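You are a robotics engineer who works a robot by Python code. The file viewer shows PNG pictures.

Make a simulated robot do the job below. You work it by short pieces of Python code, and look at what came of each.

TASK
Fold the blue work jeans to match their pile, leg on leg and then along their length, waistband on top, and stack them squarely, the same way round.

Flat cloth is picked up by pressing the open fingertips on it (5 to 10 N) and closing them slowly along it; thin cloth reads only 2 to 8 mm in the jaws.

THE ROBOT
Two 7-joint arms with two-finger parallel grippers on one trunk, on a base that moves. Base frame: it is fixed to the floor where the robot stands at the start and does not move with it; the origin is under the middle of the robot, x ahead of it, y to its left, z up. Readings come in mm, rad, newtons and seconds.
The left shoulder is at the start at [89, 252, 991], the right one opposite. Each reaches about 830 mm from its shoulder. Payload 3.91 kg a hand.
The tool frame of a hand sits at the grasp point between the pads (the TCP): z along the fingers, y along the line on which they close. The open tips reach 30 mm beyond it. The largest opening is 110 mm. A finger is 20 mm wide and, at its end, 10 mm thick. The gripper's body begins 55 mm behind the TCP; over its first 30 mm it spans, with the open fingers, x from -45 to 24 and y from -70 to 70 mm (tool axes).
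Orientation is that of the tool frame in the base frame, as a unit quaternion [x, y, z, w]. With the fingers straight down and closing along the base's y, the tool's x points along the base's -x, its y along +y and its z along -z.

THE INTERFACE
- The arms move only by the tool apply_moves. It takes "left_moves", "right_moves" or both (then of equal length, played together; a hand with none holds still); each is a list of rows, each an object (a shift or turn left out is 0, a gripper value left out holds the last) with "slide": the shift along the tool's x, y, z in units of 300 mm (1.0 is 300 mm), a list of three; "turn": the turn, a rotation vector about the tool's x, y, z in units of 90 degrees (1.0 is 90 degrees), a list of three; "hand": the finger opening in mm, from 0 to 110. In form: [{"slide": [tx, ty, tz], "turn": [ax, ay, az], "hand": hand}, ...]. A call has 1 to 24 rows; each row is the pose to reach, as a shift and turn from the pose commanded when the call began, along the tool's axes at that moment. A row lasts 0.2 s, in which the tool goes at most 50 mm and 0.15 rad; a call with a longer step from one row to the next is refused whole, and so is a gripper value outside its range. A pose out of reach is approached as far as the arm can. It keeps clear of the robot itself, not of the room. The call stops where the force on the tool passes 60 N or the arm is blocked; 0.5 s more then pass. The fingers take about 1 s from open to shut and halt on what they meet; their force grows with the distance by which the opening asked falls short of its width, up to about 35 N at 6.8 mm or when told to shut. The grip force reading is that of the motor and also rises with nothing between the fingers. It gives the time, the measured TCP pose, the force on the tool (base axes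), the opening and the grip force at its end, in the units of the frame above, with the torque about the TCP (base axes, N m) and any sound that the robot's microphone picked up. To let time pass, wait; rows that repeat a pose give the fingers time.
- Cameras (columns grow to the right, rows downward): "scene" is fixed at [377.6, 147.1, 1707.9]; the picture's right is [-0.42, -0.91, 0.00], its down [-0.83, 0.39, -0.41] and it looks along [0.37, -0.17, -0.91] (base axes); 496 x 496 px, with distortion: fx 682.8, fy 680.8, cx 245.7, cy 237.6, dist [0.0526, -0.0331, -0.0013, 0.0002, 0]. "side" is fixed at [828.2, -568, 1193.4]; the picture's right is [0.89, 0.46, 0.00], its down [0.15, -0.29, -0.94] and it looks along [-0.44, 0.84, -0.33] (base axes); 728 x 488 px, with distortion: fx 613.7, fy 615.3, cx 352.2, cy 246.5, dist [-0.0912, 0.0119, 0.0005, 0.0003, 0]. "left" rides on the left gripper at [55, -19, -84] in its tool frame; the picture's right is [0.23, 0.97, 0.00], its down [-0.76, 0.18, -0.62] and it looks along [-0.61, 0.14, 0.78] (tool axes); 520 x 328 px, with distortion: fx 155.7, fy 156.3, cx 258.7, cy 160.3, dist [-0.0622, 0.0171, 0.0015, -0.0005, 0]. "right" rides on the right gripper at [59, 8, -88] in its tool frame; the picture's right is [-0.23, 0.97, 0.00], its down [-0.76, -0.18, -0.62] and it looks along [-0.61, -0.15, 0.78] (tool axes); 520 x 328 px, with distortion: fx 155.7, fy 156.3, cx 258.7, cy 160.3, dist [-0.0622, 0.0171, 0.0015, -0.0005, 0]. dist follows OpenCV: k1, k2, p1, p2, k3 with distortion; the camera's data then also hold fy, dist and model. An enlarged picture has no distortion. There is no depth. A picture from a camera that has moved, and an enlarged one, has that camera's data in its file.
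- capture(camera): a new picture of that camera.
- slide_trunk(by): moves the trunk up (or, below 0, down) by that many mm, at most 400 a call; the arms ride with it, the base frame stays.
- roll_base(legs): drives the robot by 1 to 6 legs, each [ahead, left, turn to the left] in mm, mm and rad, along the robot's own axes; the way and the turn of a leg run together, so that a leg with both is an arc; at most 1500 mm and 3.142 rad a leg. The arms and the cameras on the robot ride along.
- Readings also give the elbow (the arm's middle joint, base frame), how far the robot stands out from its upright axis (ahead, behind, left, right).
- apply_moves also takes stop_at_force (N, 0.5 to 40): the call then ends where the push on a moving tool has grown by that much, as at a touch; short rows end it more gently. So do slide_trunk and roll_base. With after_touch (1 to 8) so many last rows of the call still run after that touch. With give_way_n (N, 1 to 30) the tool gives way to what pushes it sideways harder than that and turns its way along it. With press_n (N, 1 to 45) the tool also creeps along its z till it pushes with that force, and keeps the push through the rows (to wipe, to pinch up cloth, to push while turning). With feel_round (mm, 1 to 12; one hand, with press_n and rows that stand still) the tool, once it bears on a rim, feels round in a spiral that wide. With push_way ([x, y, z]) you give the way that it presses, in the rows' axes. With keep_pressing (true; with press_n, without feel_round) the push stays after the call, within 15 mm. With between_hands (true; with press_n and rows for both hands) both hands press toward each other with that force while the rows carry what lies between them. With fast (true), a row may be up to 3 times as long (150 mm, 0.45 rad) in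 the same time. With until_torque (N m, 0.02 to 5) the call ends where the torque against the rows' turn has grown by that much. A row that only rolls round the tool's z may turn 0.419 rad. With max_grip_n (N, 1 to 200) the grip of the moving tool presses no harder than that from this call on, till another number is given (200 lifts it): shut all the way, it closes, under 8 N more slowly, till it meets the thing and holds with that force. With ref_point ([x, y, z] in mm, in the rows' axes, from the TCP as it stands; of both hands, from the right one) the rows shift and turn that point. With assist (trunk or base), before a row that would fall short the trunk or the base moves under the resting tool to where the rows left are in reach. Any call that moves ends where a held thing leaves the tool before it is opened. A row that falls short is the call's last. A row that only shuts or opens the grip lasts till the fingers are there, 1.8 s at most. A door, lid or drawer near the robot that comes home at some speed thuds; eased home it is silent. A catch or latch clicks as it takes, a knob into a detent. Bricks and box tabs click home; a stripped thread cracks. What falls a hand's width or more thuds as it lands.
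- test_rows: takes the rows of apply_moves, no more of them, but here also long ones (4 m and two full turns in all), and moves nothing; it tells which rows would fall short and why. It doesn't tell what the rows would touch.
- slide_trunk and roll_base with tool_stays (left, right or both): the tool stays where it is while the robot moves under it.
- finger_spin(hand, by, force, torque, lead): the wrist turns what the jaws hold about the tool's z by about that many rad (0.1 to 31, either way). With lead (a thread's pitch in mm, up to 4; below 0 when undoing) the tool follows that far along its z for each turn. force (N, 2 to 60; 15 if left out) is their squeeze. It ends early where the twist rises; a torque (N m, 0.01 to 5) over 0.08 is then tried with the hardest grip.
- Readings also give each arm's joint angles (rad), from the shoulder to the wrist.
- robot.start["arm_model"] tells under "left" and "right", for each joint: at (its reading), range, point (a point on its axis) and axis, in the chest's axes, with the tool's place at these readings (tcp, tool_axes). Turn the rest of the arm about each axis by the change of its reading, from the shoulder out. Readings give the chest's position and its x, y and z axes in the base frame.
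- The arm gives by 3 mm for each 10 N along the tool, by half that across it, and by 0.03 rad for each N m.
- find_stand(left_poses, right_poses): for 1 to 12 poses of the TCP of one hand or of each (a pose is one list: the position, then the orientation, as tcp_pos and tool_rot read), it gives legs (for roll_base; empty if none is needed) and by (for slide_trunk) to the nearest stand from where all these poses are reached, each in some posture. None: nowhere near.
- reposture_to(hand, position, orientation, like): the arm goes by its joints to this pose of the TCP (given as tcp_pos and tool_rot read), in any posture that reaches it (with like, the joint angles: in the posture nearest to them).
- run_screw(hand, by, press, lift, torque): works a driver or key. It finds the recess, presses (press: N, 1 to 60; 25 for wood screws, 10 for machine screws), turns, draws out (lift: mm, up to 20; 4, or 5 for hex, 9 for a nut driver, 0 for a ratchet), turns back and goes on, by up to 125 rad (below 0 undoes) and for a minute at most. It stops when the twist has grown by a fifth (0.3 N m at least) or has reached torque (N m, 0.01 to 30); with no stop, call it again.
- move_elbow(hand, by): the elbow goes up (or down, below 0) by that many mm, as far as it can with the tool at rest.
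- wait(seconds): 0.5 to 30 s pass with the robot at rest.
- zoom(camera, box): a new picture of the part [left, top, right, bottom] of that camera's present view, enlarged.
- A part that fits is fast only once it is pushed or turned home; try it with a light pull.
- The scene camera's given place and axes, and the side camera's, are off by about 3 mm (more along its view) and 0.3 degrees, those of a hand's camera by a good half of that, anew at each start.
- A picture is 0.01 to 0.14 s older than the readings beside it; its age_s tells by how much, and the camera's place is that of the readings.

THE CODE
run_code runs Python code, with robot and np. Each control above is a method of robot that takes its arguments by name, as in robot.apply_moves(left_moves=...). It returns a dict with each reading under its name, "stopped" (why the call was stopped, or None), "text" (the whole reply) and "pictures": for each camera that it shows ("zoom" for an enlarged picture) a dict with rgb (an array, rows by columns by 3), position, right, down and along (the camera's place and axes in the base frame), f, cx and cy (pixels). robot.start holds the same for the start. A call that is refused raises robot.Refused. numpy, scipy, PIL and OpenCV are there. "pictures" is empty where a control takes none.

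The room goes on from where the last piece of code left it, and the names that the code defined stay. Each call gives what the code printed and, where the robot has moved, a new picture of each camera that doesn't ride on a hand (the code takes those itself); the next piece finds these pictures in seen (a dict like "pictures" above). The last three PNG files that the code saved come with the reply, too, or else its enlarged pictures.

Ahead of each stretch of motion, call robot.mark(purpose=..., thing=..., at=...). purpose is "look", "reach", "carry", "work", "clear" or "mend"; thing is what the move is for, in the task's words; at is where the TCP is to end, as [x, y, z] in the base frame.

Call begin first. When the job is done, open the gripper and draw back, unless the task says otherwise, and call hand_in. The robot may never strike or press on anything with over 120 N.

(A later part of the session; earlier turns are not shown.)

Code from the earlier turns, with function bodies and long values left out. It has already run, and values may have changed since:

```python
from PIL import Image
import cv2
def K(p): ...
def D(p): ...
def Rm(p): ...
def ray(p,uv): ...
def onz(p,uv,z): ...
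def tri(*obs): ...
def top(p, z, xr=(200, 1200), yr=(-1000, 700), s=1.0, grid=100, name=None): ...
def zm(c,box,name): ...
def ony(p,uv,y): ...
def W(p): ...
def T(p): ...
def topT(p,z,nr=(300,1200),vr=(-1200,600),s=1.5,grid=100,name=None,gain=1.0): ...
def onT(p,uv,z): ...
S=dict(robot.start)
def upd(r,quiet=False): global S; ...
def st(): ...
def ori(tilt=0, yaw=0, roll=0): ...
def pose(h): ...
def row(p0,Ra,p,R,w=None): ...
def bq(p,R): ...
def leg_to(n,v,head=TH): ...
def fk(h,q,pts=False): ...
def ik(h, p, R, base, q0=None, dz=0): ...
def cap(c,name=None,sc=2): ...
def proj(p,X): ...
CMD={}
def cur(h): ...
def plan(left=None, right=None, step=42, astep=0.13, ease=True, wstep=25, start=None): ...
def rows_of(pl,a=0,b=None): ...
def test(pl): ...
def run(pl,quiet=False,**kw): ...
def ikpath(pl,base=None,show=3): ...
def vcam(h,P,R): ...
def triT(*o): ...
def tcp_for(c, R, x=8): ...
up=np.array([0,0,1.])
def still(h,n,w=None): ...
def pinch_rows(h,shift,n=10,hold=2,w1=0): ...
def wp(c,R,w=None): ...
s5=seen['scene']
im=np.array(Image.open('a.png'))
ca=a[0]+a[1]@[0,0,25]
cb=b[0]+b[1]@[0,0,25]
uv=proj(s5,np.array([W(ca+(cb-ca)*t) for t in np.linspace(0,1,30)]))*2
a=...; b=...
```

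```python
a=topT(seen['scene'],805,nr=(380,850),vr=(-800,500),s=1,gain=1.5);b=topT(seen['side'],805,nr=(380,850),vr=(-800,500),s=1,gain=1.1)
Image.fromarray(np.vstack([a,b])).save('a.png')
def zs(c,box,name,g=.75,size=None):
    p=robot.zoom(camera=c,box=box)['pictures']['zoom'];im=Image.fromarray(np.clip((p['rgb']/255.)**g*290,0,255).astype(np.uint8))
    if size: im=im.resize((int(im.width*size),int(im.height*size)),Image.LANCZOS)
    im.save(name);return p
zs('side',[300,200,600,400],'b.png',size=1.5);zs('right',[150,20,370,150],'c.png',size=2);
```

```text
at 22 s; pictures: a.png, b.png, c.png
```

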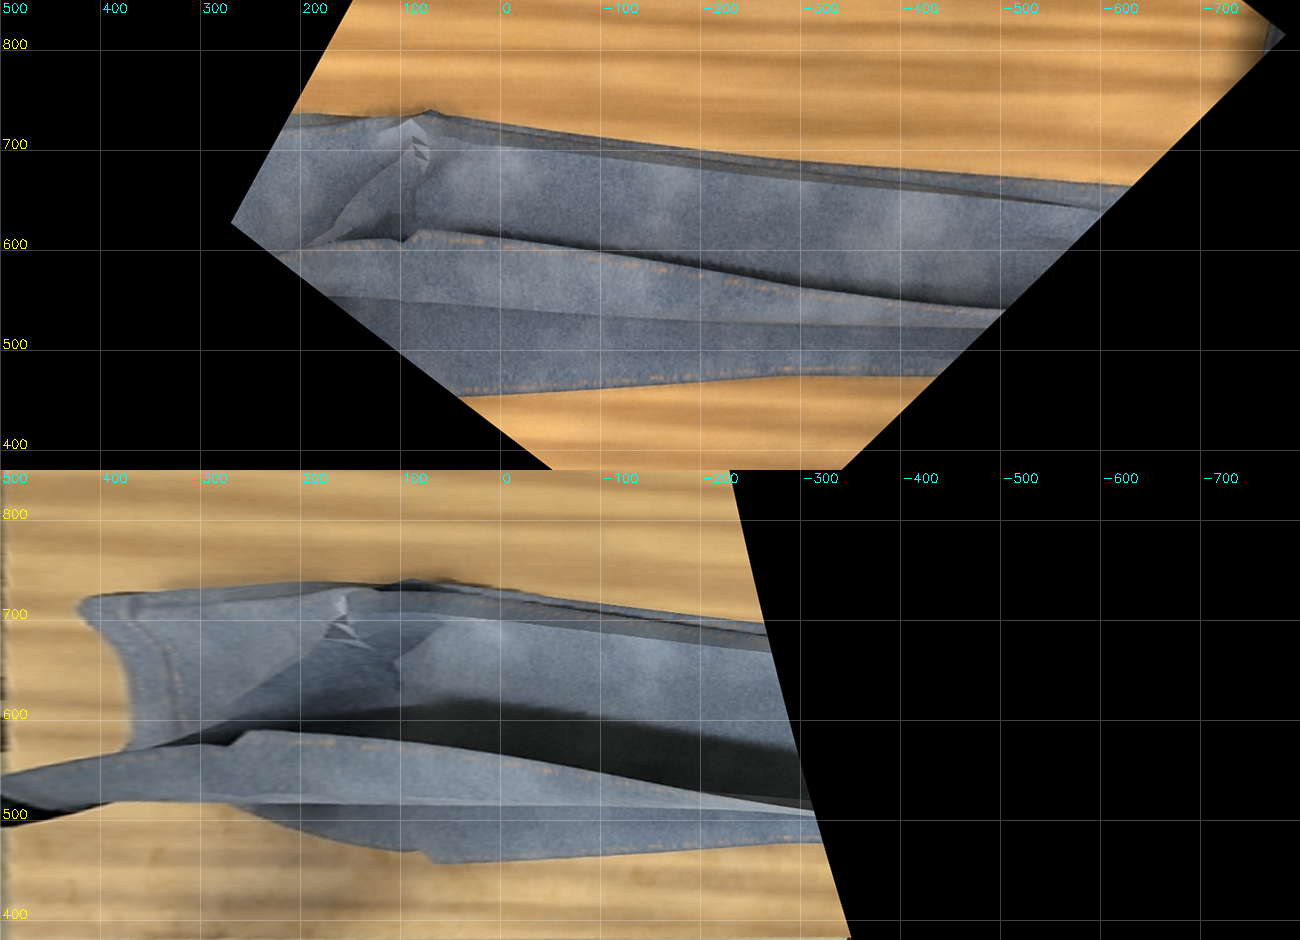

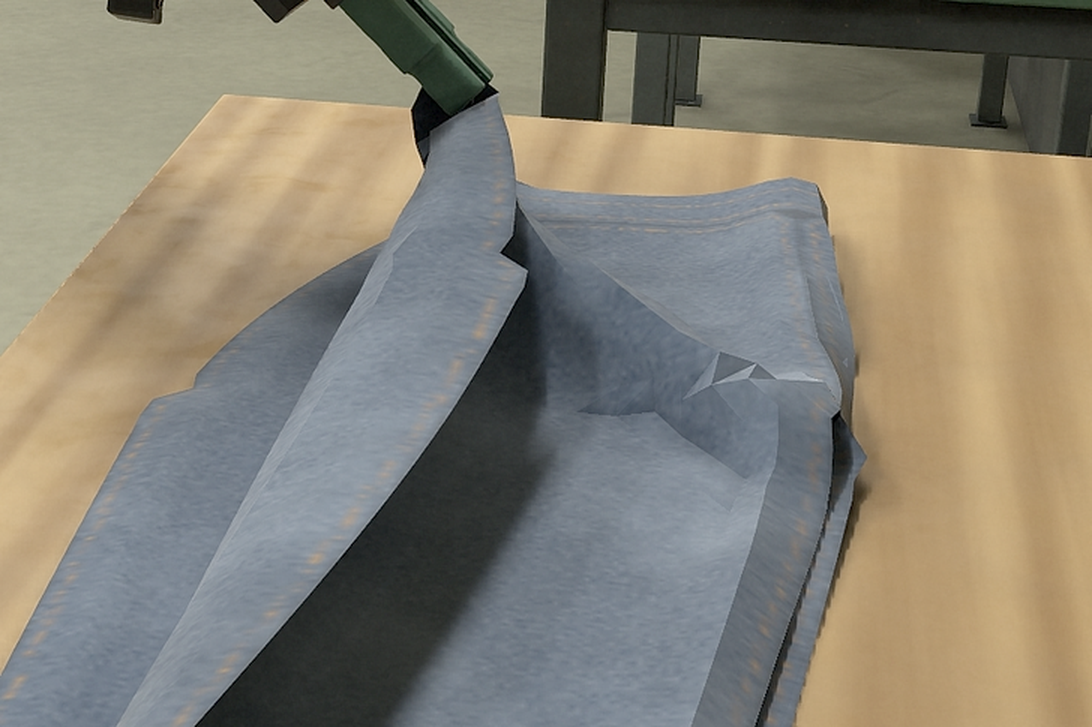

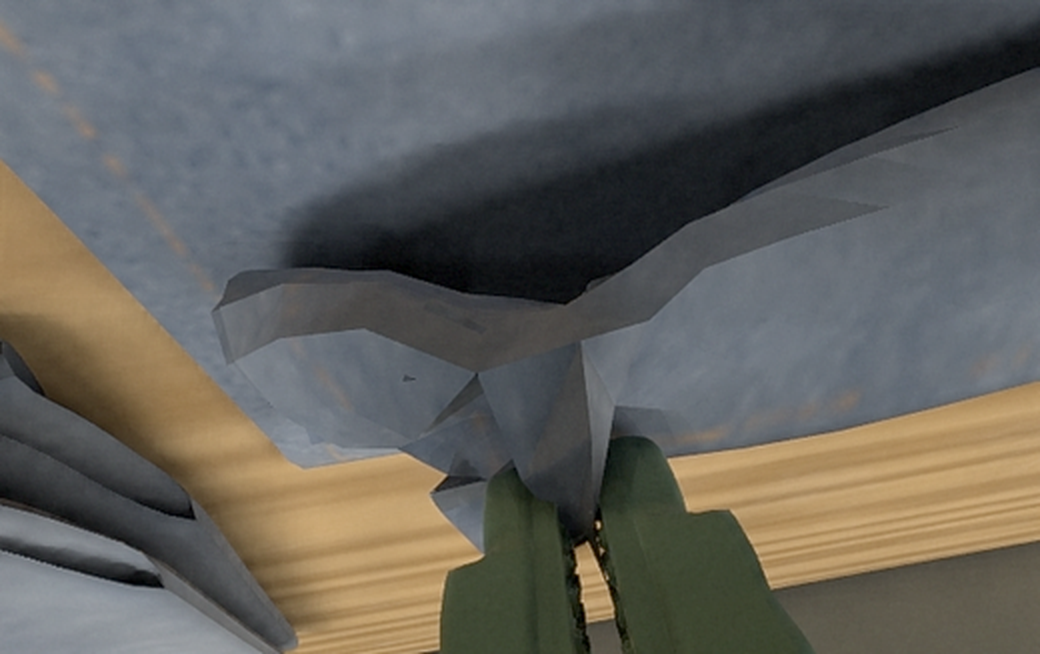

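```python
Rl=ori(54,-8);Rr=ori(54,8)
pl=plan(left=[wp([538,238,858],ori(51,-7)),wp([529,234,832],Rl)],right=[wp([508,-600,855],ori(51,7)),wp([497,-596,830],Rr)],step=18)
test(pl);run(pl)
robot.mark(purpose='clear',thing='far leg of the jeans',at=W(tcp_for([470,-600,900],ori(35))).tolist())
pl=plan(left=[wp([525,234,832],Rl,40),wp([490,236,850],ori(50,-6),60),wp([480,240,930],ori(35,0),70)],right=[wp([493,-596,830],Rr,40),wp([462,-598,850],ori(50,6),60),wp([465,-600,930],ori(35,0),70)],step=30,wstep=14)
test(pl);run(pl)
pl7=cap('left','a.png');pr7=cap('right','b.png')
```

```text
5 rows: every row is in reach
t 23.5 stopped None base [  -0.7 -164.1] 0.219 chest [  76. -161. 1003.]
  left [509.5 235.8 856.4] z [ 0.8  -0.11 -0.59] y [ 0.14  0.99 -0.  ] F [-0.1 -0.9  0.5] w 6.4 g 6.4 elb [ 99. 426. 991.] q [ 2.05  1.63 -1.5   2.31 -2.28  0.74 -2.29]
  right [ 476.9 -598.4  853.6] z [ 0.8   0.11 -0.59] y [-0.14  0.99  0.  ] F [0.6 0.3 0.3] w 4.0 g 35.3 elb [  42. -743.  989.] q [ 2.18  1.82 -1.65  2.32 -2.13  0.65 -2.51]
["left joints allow a turn about the tool's z of: [0.698, -5.236]", "right joints allow a turn about the tool's z of: [5.585, -0.524]"]
9 rows: every row is in reach
t 30.9 stopped None base [  -0.7 -164. ] 0.219 chest [  76. -161. 1003.]
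  left [469.  240.  959.8] z [ 0.57 -0.   -0.82] y [0. 1. 0.] F [-0.1 -0.2  0.4] w 69.8 g 0.0 elb [ 138.  422. 1004.] q [ 2.22  1.51 -1.14  2.24 -1.7   1.47 -2.42]
  right [ 454.1 -600.   959.5] z [ 0.57  0.   -0.82] y [0. 1. 0.] F [0.2 0.2 0.2] w 70.4 g 0.1 elb [  98. -746. 1003.] q [ 2.25  1.64 -1.17  2.22 -1.64  1.42 -2.54]
["left joints allow a turn about the tool's z of: [0.524, -5.411]", "right joints allow a turn about the tool's z of: [5.411, -0.349]"]
at 31 s; pictures: scene, side, a.png, b.png
```

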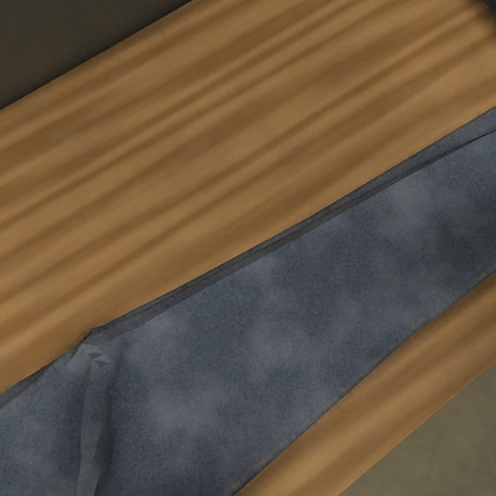

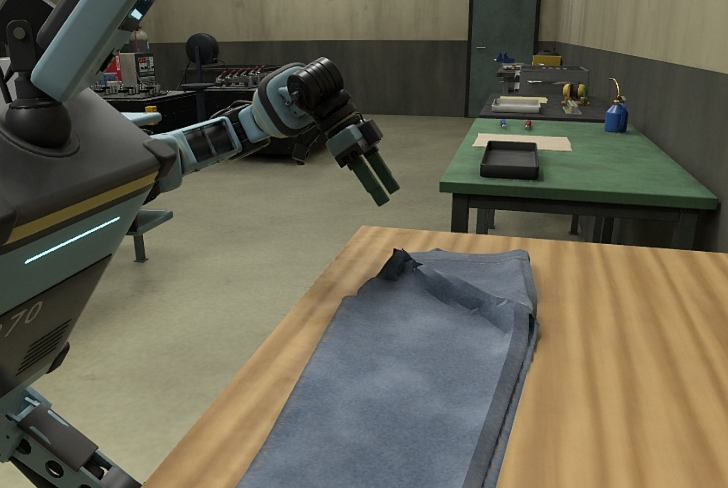

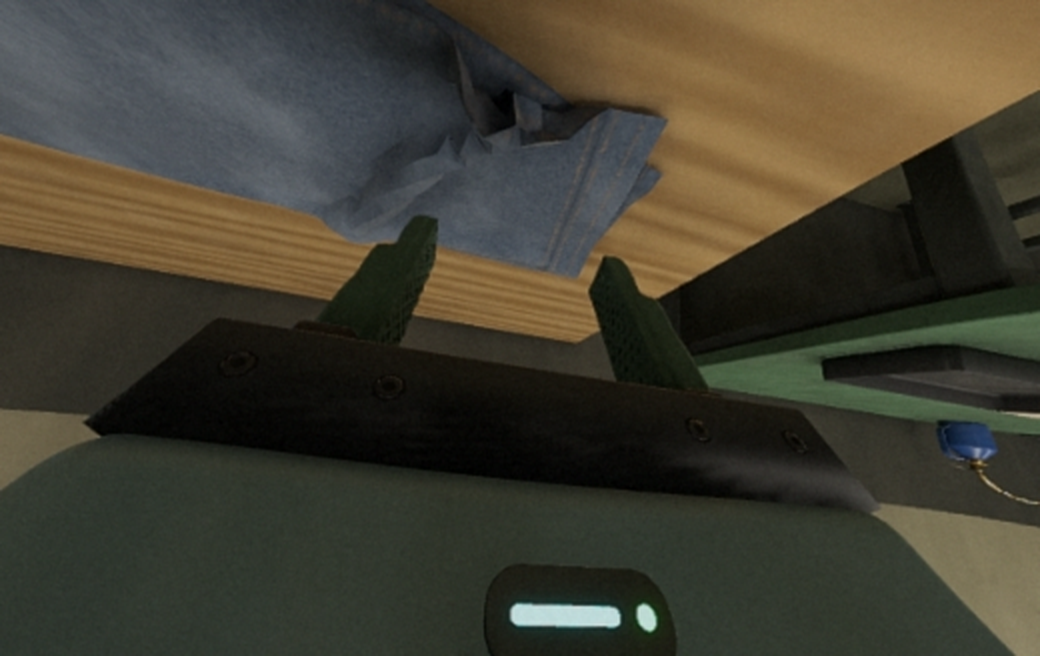

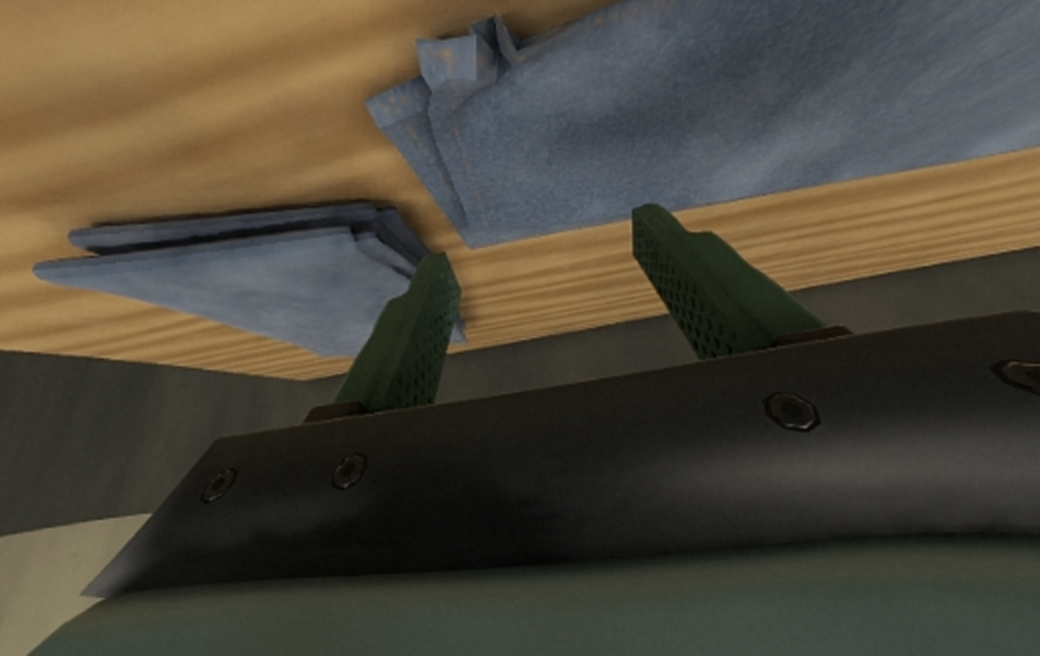

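```python
za7=zs('left',[140,0,350,150],'a.png',size=2);zb7=zs('right',[160,0,340,130],'b.png',size=2)
a=topT(seen['scene'],806,nr=(380,800),vr=(-800,500),s=1,gain=1.5);b=topT(seen['side'],806,nr=(380,800),vr=(-800,500),s=1,gain=1.1)
c=topT(pl7,806,nr=(380,800),vr=(-800,500),s=1,gain=1.5);d=topT(pr7,806,nr=(380,800),vr=(-800,500),s=1,gain=1.3);c[:,680:]=d[:,680:]
Image.fromarray(np.vstack([a,b,c])).save('c.png')
```

```text
at 31 s; pictures: a.png, b.png, c.png
```

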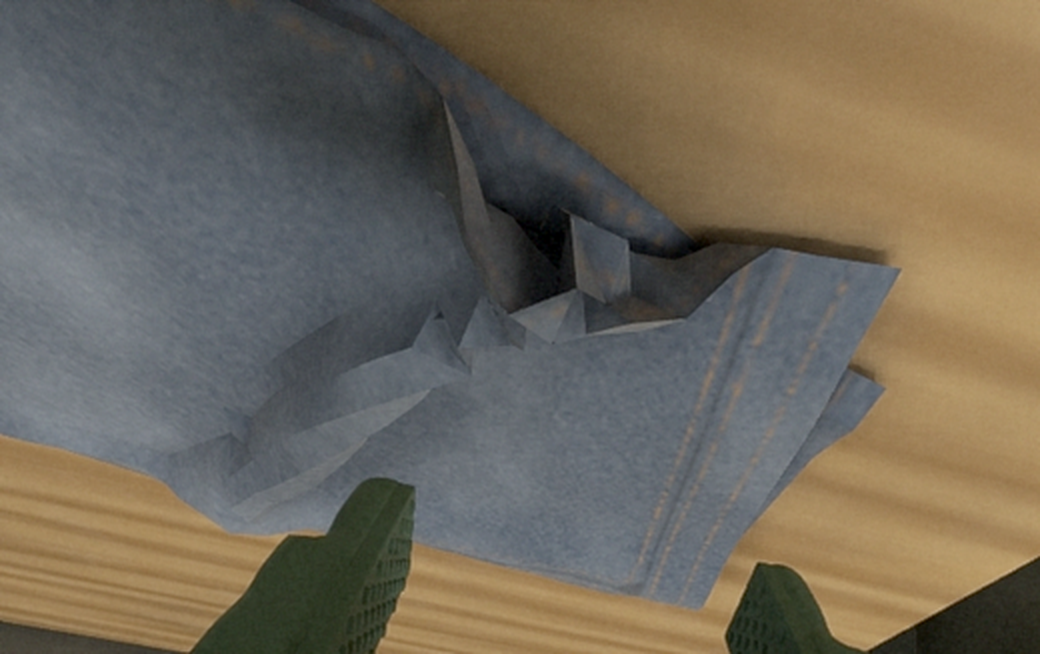

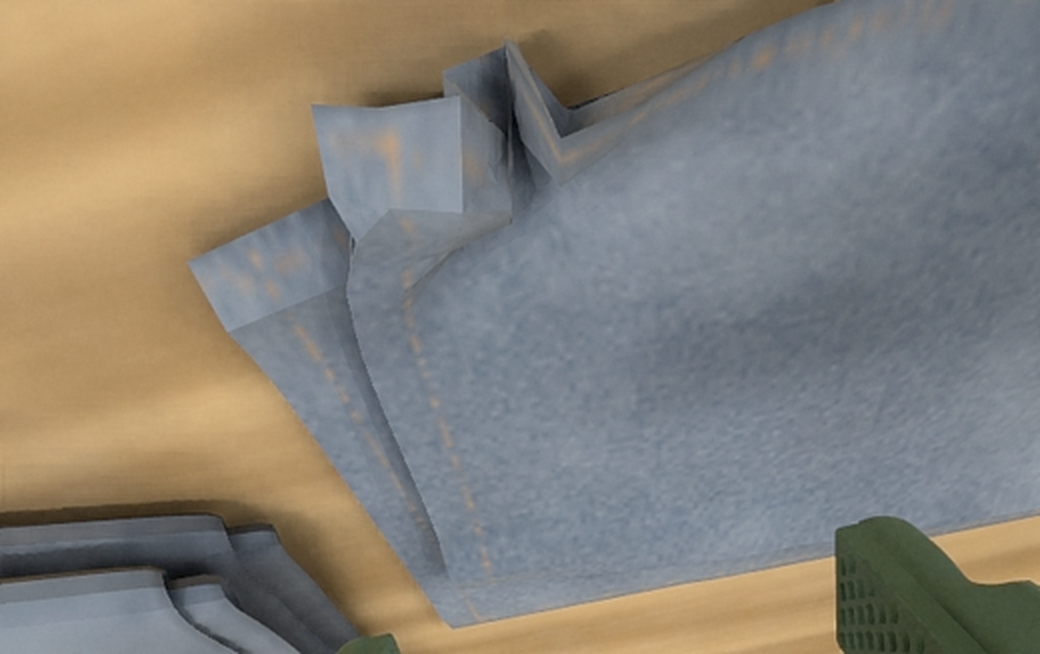

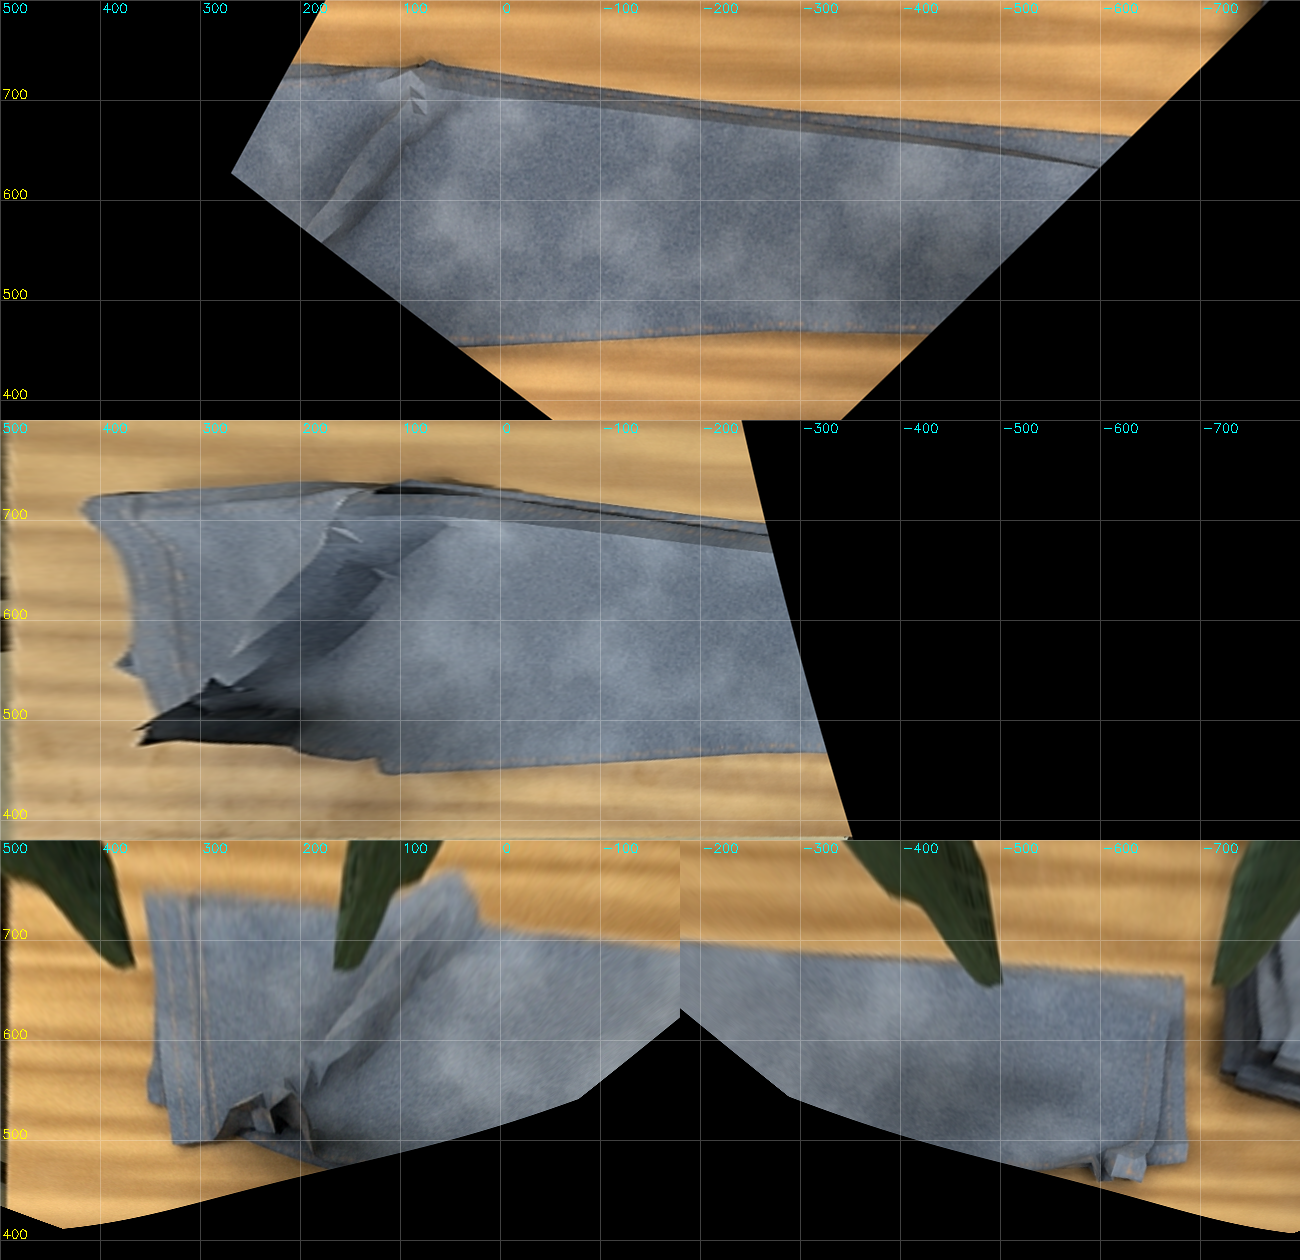

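```python
Rs=ori(12,0);Rh=ori(8,0)
H0=np.array([555,-640,806.]);S0=np.array([562,312,808.])
pl=plan(left=[wp(S0+[-20,-15,65],ori(20,0),15),wp(S0+up*8,Rs,0)],right=[wp(H0+[-20,8,65],ori(17,0),70),wp(H0+up*8,Rh,70)],step=32)
test(pl)
for roll in (0,20,35,50):
  for t in (8,25):
    R=ori(t,0,-roll);print(roll,t,R[:,2].round(2),robot.test_rows(right_moves=[row(*cur('right'),[555,-450,1000],ori(t)),row(*cur('right'),tcp_for([555,-170,825],R),R)])['text'][:150])
print('waist corners',triT((za7,(450,135)),(seen['side'],(405,262))),onT(za7,(450,135),808),onT(za7,(442,194),803),onT(za7,(350,304),822))
zs('side',[340,220,560,350],'a.png',size=1.5);
```

```text
7 rows: every row is in reach
0 8 [ 0.14  0.   -0.99] every row is in reach
0 25 [ 0.42  0.   -0.91] every row is in reach
20 8 [ 0.13 -0.34 -0.93] every row is in reach
20 25 [ 0.4  -0.34 -0.85] every row is in reach
35 8 [ 0.11 -0.57 -0.81] every row is in reach
35 25 [ 0.35 -0.57 -0.74] every row is in reach
50 8 [ 0.09 -0.77 -0.64] right hand would fall short: row 2 (row 2: the arm would meet the robot's body; short by 49.0 mm and 0.122 rad; no clear posture reaches the last pose
50 25 [ 0.27 -0.77 -0.58] right hand would fall short: row 2 (row 2: the arm would meet the robot's body; short by 35.0 mm and 0.087 rad; no clear posture reaches the last pose
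waist corners (array([504.3, 334.9, 790.8]), [2.2, 2.2]) [494.9 327.5 808. ] [541.6 354.7 803. ] [714.5 347.  822. ]
at 31 s; pictures: scene, side, a.png
```

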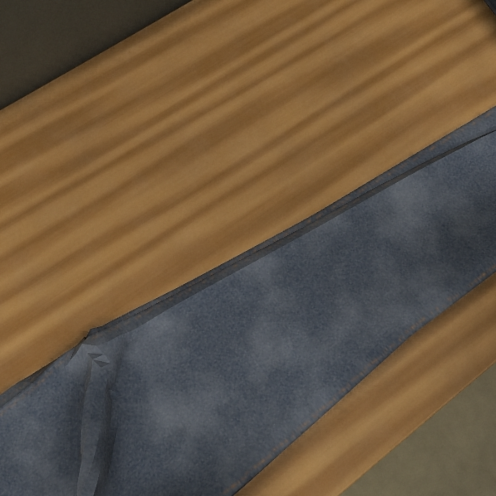

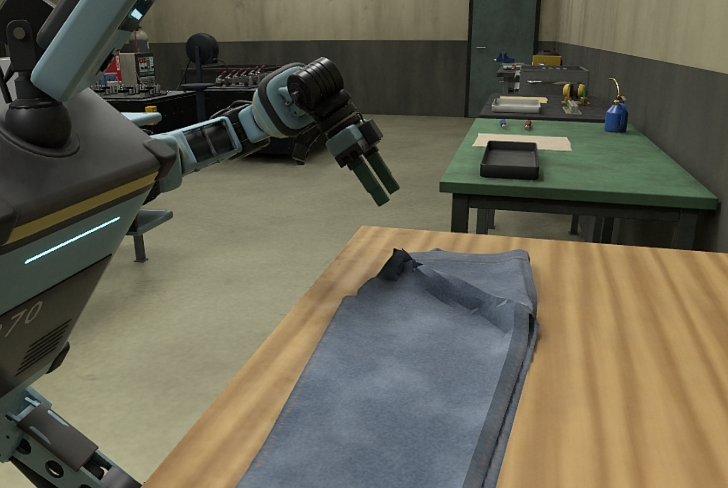

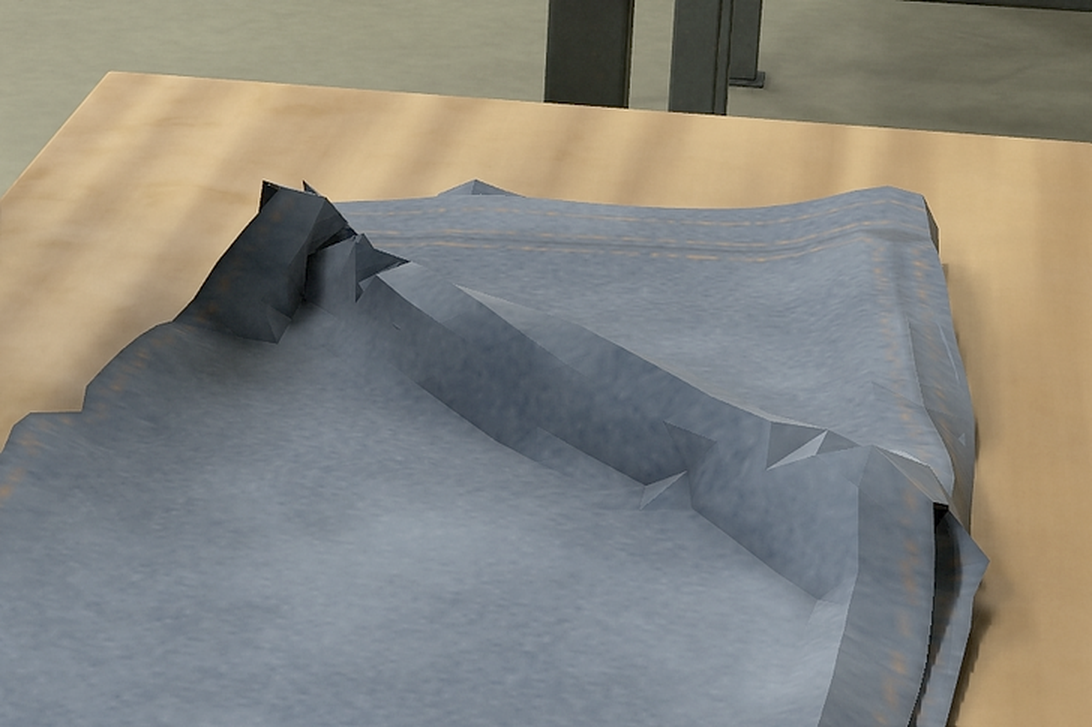

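```python
robot.mark(purpose='reach',thing='hems and waistband of the jeans',at=W(tcp_for(H0,Rh)).tolist())
run(pl)
pl8=cap('left','a.png');pr8=cap('right','b.png')
c=topT(pl8,808,nr=(450,780),vr=(100,450),s=.66,grid=50,gain=1.5);d=topT(pr8,806,nr=(450,780),vr=(-800,-450),s=.66,grid=50,gain=1.3)
Image.fromarray(np.hstack([c,d])).save('c.png')
```

```text
t 32.7 stopped None base [  -0.7 -164. ] 0.219 chest [  76. -161. 1003.]
  left [562.8 311.6 847.1] z [ 0.2   0.   -0.98] y [-0.  1.  0.] F [-0.1  0.1  0.4] w 0.0 g 27.1 elb [231. 395. 991.] q [ 2.17  1.22 -1.4   1.61 -1.66  1.52 -2.77]
  right [ 558.1 -640.3  844.7] z [ 0.14  0.01 -0.99] y [0.   1.   0.01] F [0.2 0.1 0.3] w 70.4 g 0.1 elb [ 235. -714.  992.] q [ 2.17  1.23 -1.41  1.56 -1.62  1.58 -2.8 ]
["left joints allow a turn about the tool's z of: [0.175, -5.76]", "right joints allow a turn about the tool's z of: [5.76, -0.175]"]
at 33 s; pictures: scene, side, a.png, b.png, c.png
```

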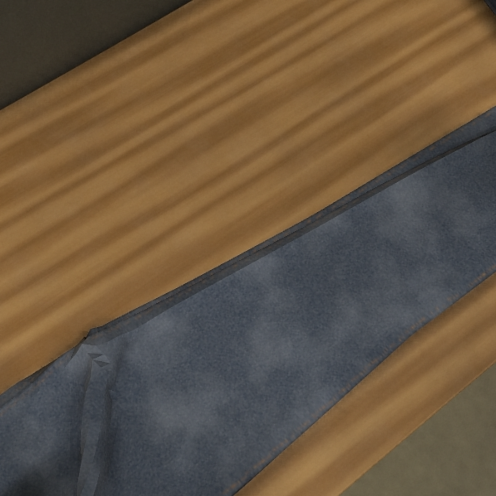

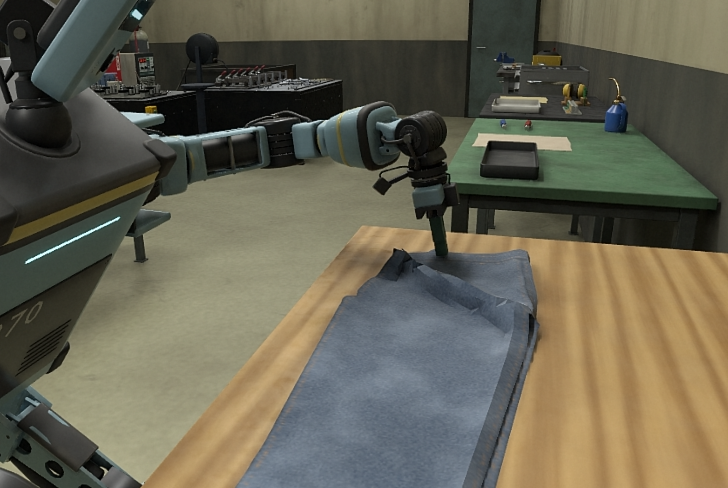

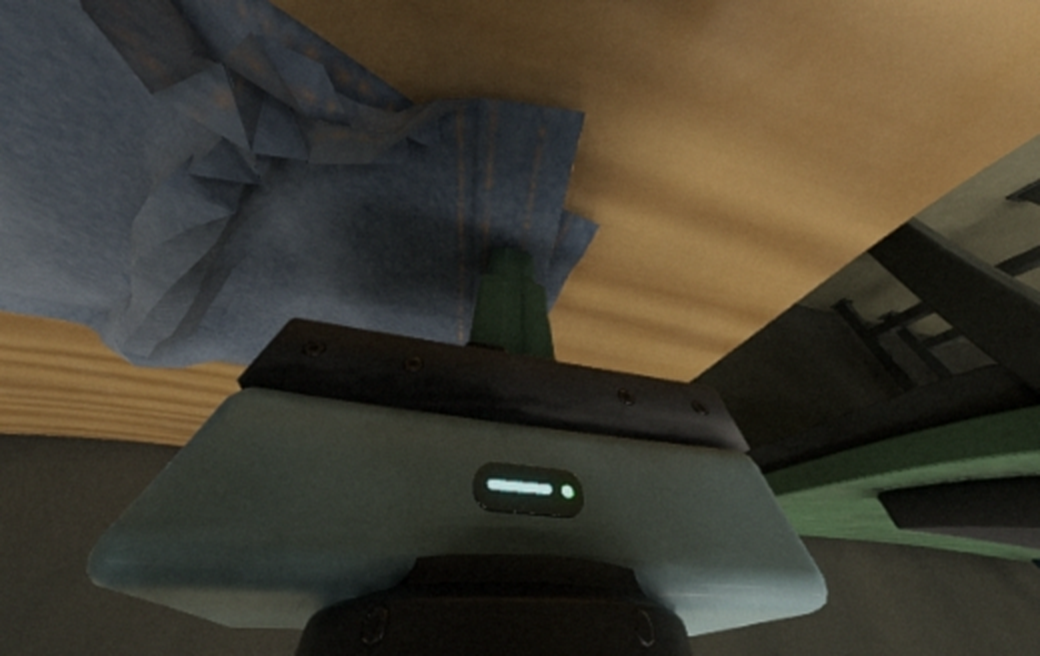

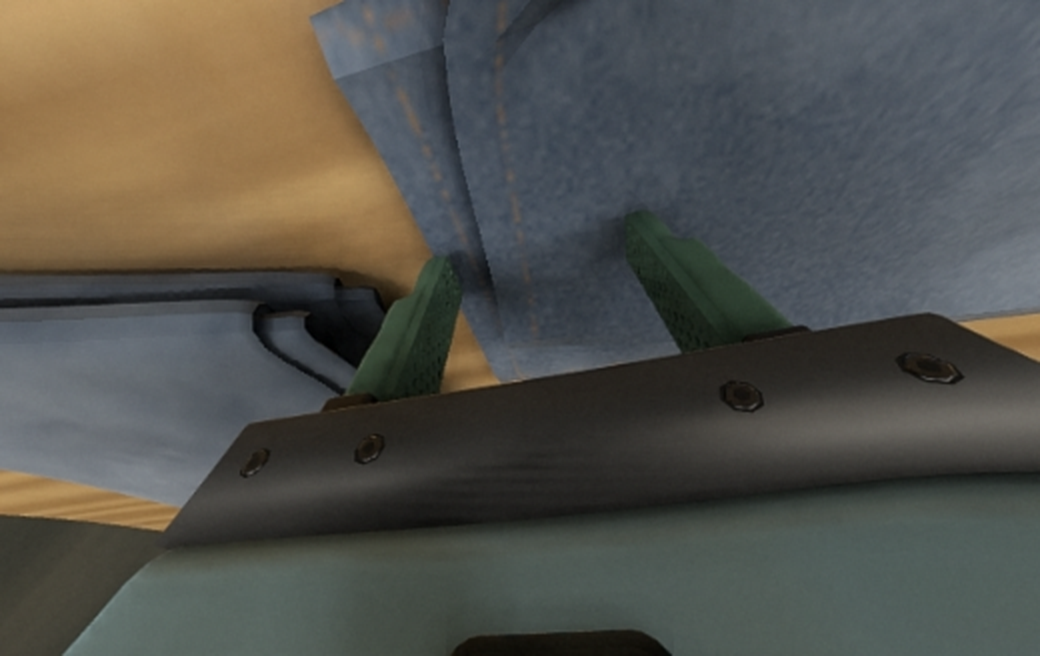

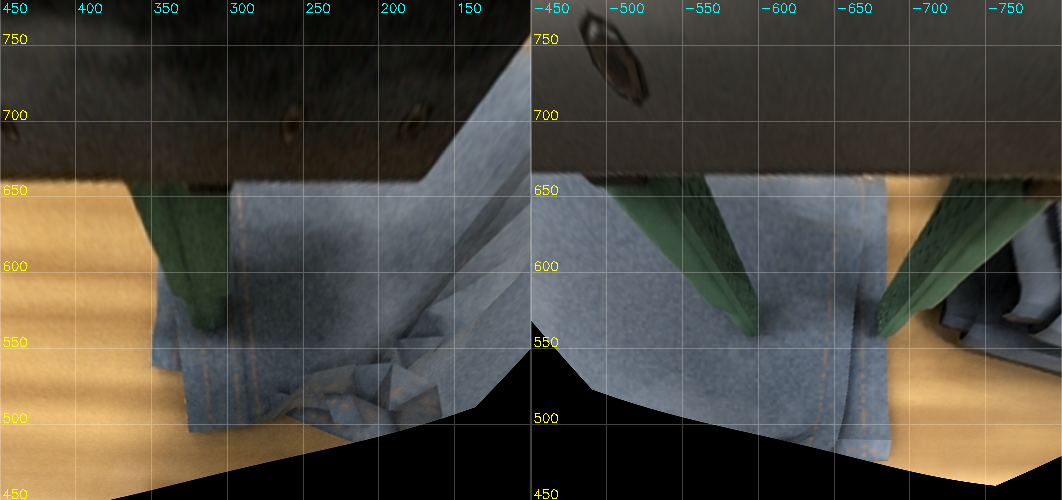

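```python
p,R=cur('left');d=np.array([38,28,0.])
robot.mark(purpose='work',thing='top half of the waist (smooth flat)',at=W(p+d-up*10).tolist())
L=[(p-up*5,R,0)]*4+[(p-up*5+d*(i+1)/8,R,0) for i in range(8)]
r=run({'left':L},press_n=2.5,push_way=(R.T@-up).tolist())
pl9=cap('left','a.png');zs('side',[340,220,560,350],'b.png',size=1.5);
```

```text
t 35.6 stopped None base [  -0.7 -164. ] 0.219 chest [  76. -161. 1003.]
  left [600.7 338.9 840.2] z [ 0.2  -0.   -0.98] y [-0.  1. -0.] F [-1.6 -1.3  2.2] w 0.0 g 27.3 elb [259. 380. 988.] q [ 2.15  1.13 -1.39  1.37 -1.66  1.5  -2.91]
  right [ 558.  -640.4  844.8] z [ 0.14  0.   -0.99] y [0. 1. 0.] F [0.1 0.3 0.3] w 70.4 g 0.1 elb [ 235. -714.  992.] q [ 2.17  1.23 -1.41  1.57 -1.63  1.58 -2.8 ]
["left joints allow a turn about the tool's z of: [0.0, -5.934]"]
at 36 s; pictures: scene, side, a.png, b.png
```

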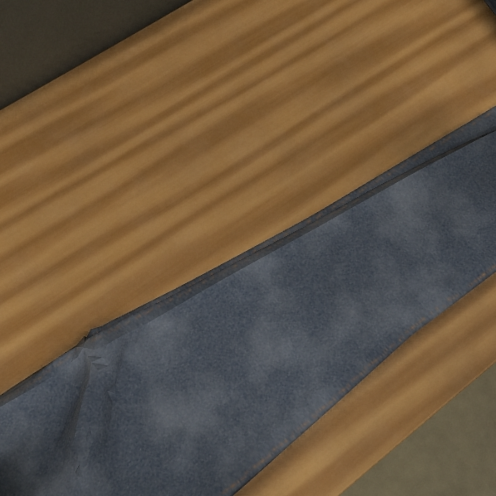

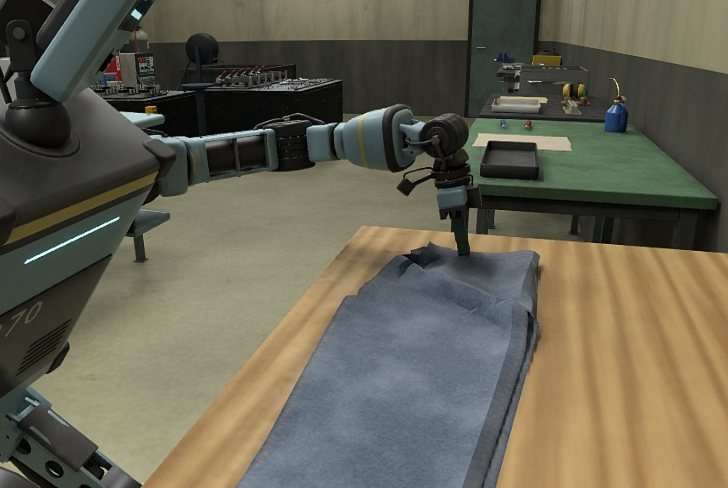

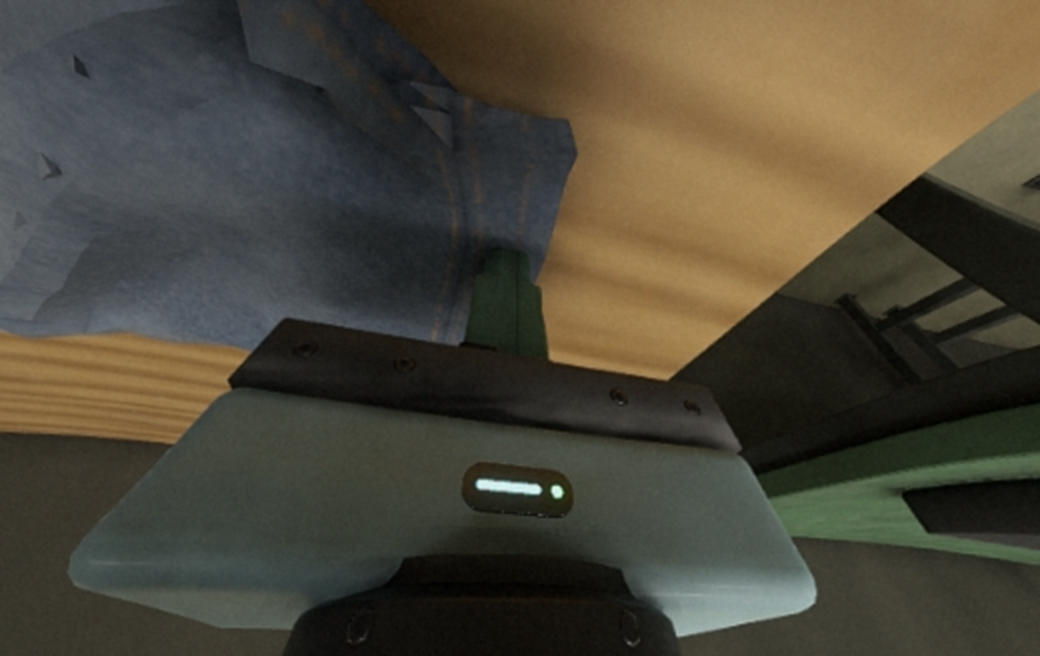

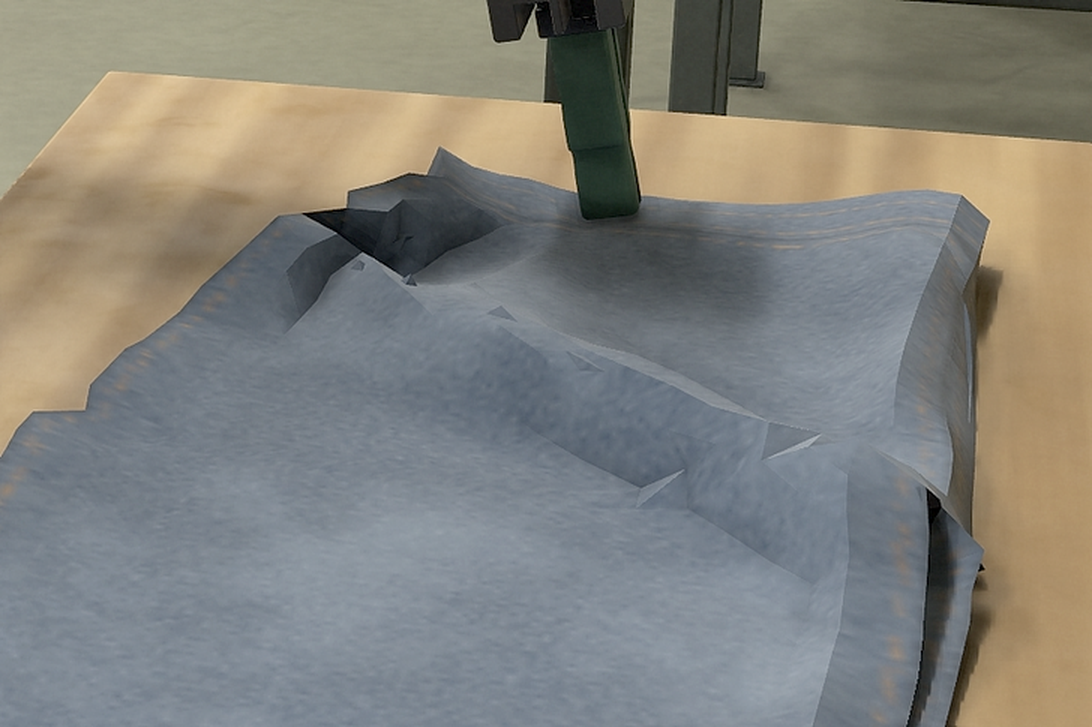

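```python
a=topT(pl9,809,nr=(430,780),vr=(0,450),s=.66,grid=50,gain=1.6);b=topT(seen['side'],809,nr=(430,780),vr=(0,450),s=.66,grid=50,gain=1.2)
Image.fromarray(np.hstack([a,b])).save('a.png')
zs('left',[60,0,320,180],'b.png',g=.65,size=2);
```

```text
at 36 s; pictures: a.png, b.png
```

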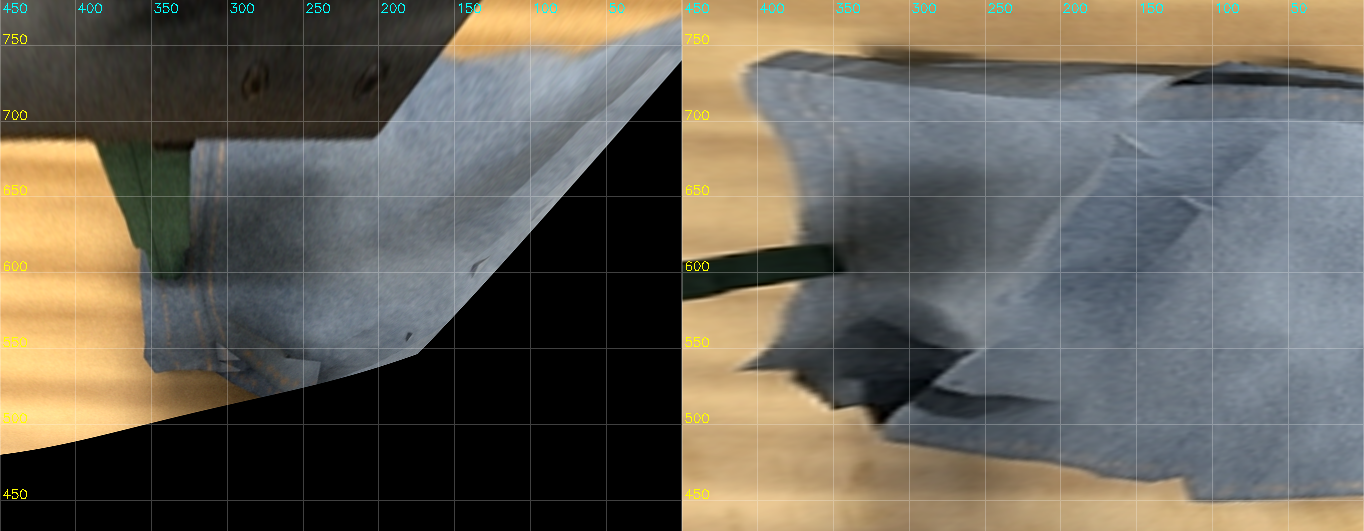

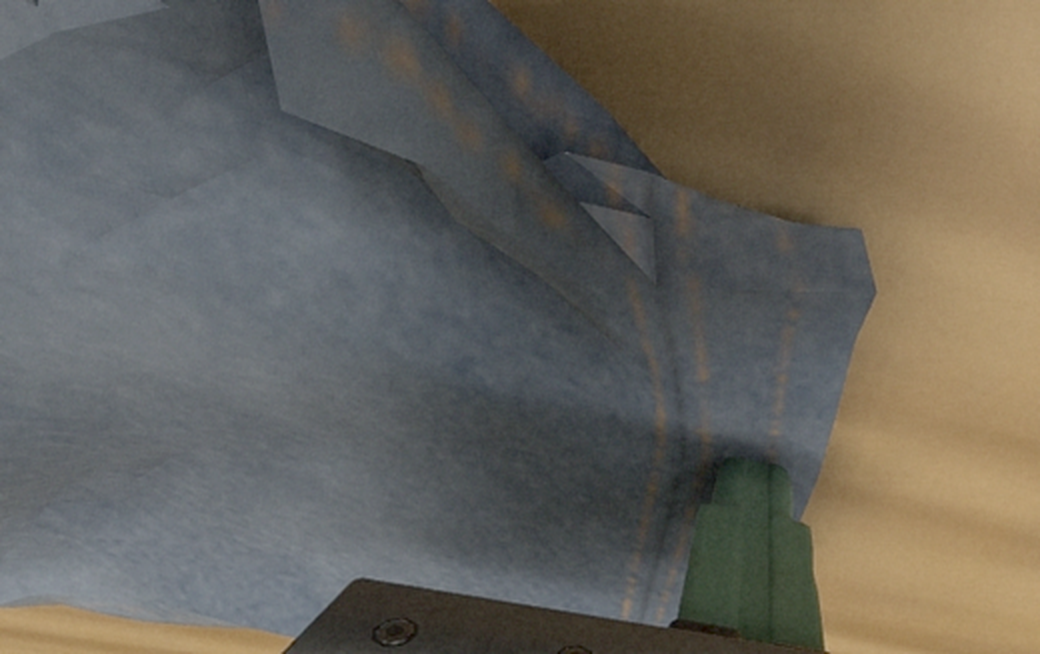

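```python
Rh=ori(8,0,3)
p=tcp_for([555,-640,808],Rh)
robot.mark(purpose='work',thing='hems of the jeans (pinch)',at=W(p+[0,19,-3]).tolist())
r=run({'right':[(p,Rh,70)]*5},press_n=8,push_way=(cur('right')[1].T@-up).tolist())
def tq(h): 
    t=T(S[h+'_torque']);F=T(S[h+'_ft_force']);print(h,'torque',t.round(2),'F',F.round(1),'load at v offset',round(1000*t[0]/F[2],1),'n offset',round(-1000*t[1]/F[2],1))
tq('right')
pr9=cap('right','a.png')
```

```text
t 36.7 stopped None base [  -0.7 -164. ] 0.219 chest [  75. -160. 1002.]
  left [600.7 339.5 840. ] z [ 0.2  -0.   -0.98] y [-0.  1. -0.] F [-0.5 -2.   2.6] w 0.0 g 27.1 elb [259. 380. 988.] q [ 2.15  1.13 -1.39  1.37 -1.66  1.5  -2.91]
  right [ 558.2 -641.4  835.7] z [ 0.14  0.05 -0.99] y [-0.01  1.    0.05] F [0.1 0.5 8. ] w 69.2 g 0.0 elb [ 232. -716.  988.] q [ 2.15  1.23 -1.4   1.54 -1.59  1.54 -2.83]
['left_mean force: [-0.56, -1.92, 2.49]', 'right_mean force: [0.08, 0.04, 6.72]', "right joints allow a turn about the tool's z of: [5.76, -0.175]"]
right torque [-0.2   0.05 -0.01] F [0.1 0.5 8. ] load at v offset -25.4 n offset -6.8
at 37 s; pictures: scene, side, a.png
```

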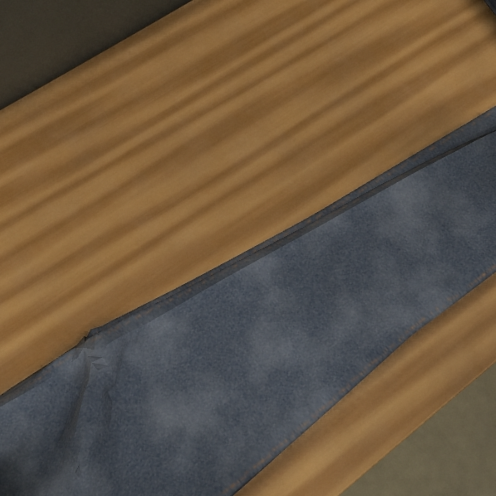

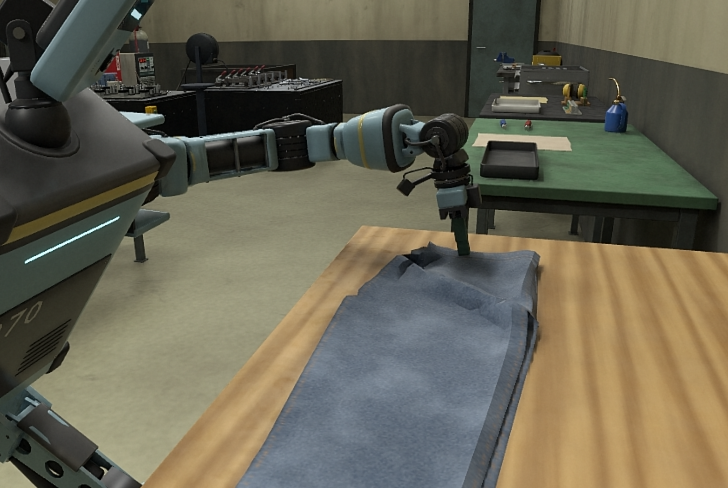

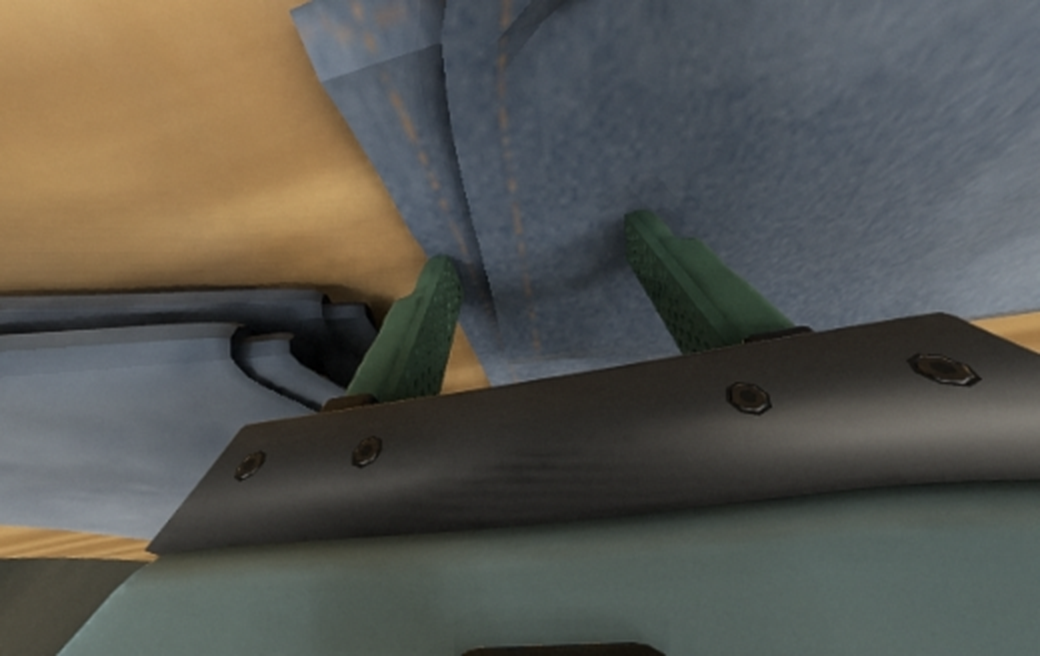

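```python
r=run({'right':pinch_rows('right',[0,19,0],n=10,hold=3)},press_n=8,push_way=(cur('right')[1].T@-up).tolist())
tq('right')
pr10=cap('right');zs('right',[130,0,400,190],'a.png',size=2);zs('side',[340,220,560,350],'b.png',size=1.2);
```

```text
t 39.5 stopped None base [  -0.7 -164.1] 0.219 chest [  75. -161. 1002.]
  left [600.6 339.4 840.2] z [ 0.2  -0.   -0.98] y [-0.  1. -0.] F [-0.9 -1.5  2.2] w 0.0 g 26.9 elb [259. 380. 988.] q [ 2.15  1.13 -1.39  1.37 -1.66  1.5  -2.91]
  right [ 558.2 -623.8  835.6] z [ 0.15  0.05 -0.99] y [-0.01  1.    0.05] F [ 0.  -3.1  9.7] w 8.4 g 15.1 elb [ 236. -715.  987.] q [ 2.14  1.22 -1.39  1.59 -1.6   1.54 -2.78]
['left_mean force: [-0.54, -1.63, 2.22]', 'right_mean force: [0.53, -2.55, 7.73]', "right joints allow a turn about the tool's z of: [5.76, -0.175]"]
right torque [-0.07  0.06  0.01] F [ 0.  -3.1  9.7] load at v offset -7.2 n offset -5.8
at 40 s; pictures: scene, side, a.png, b.png
```

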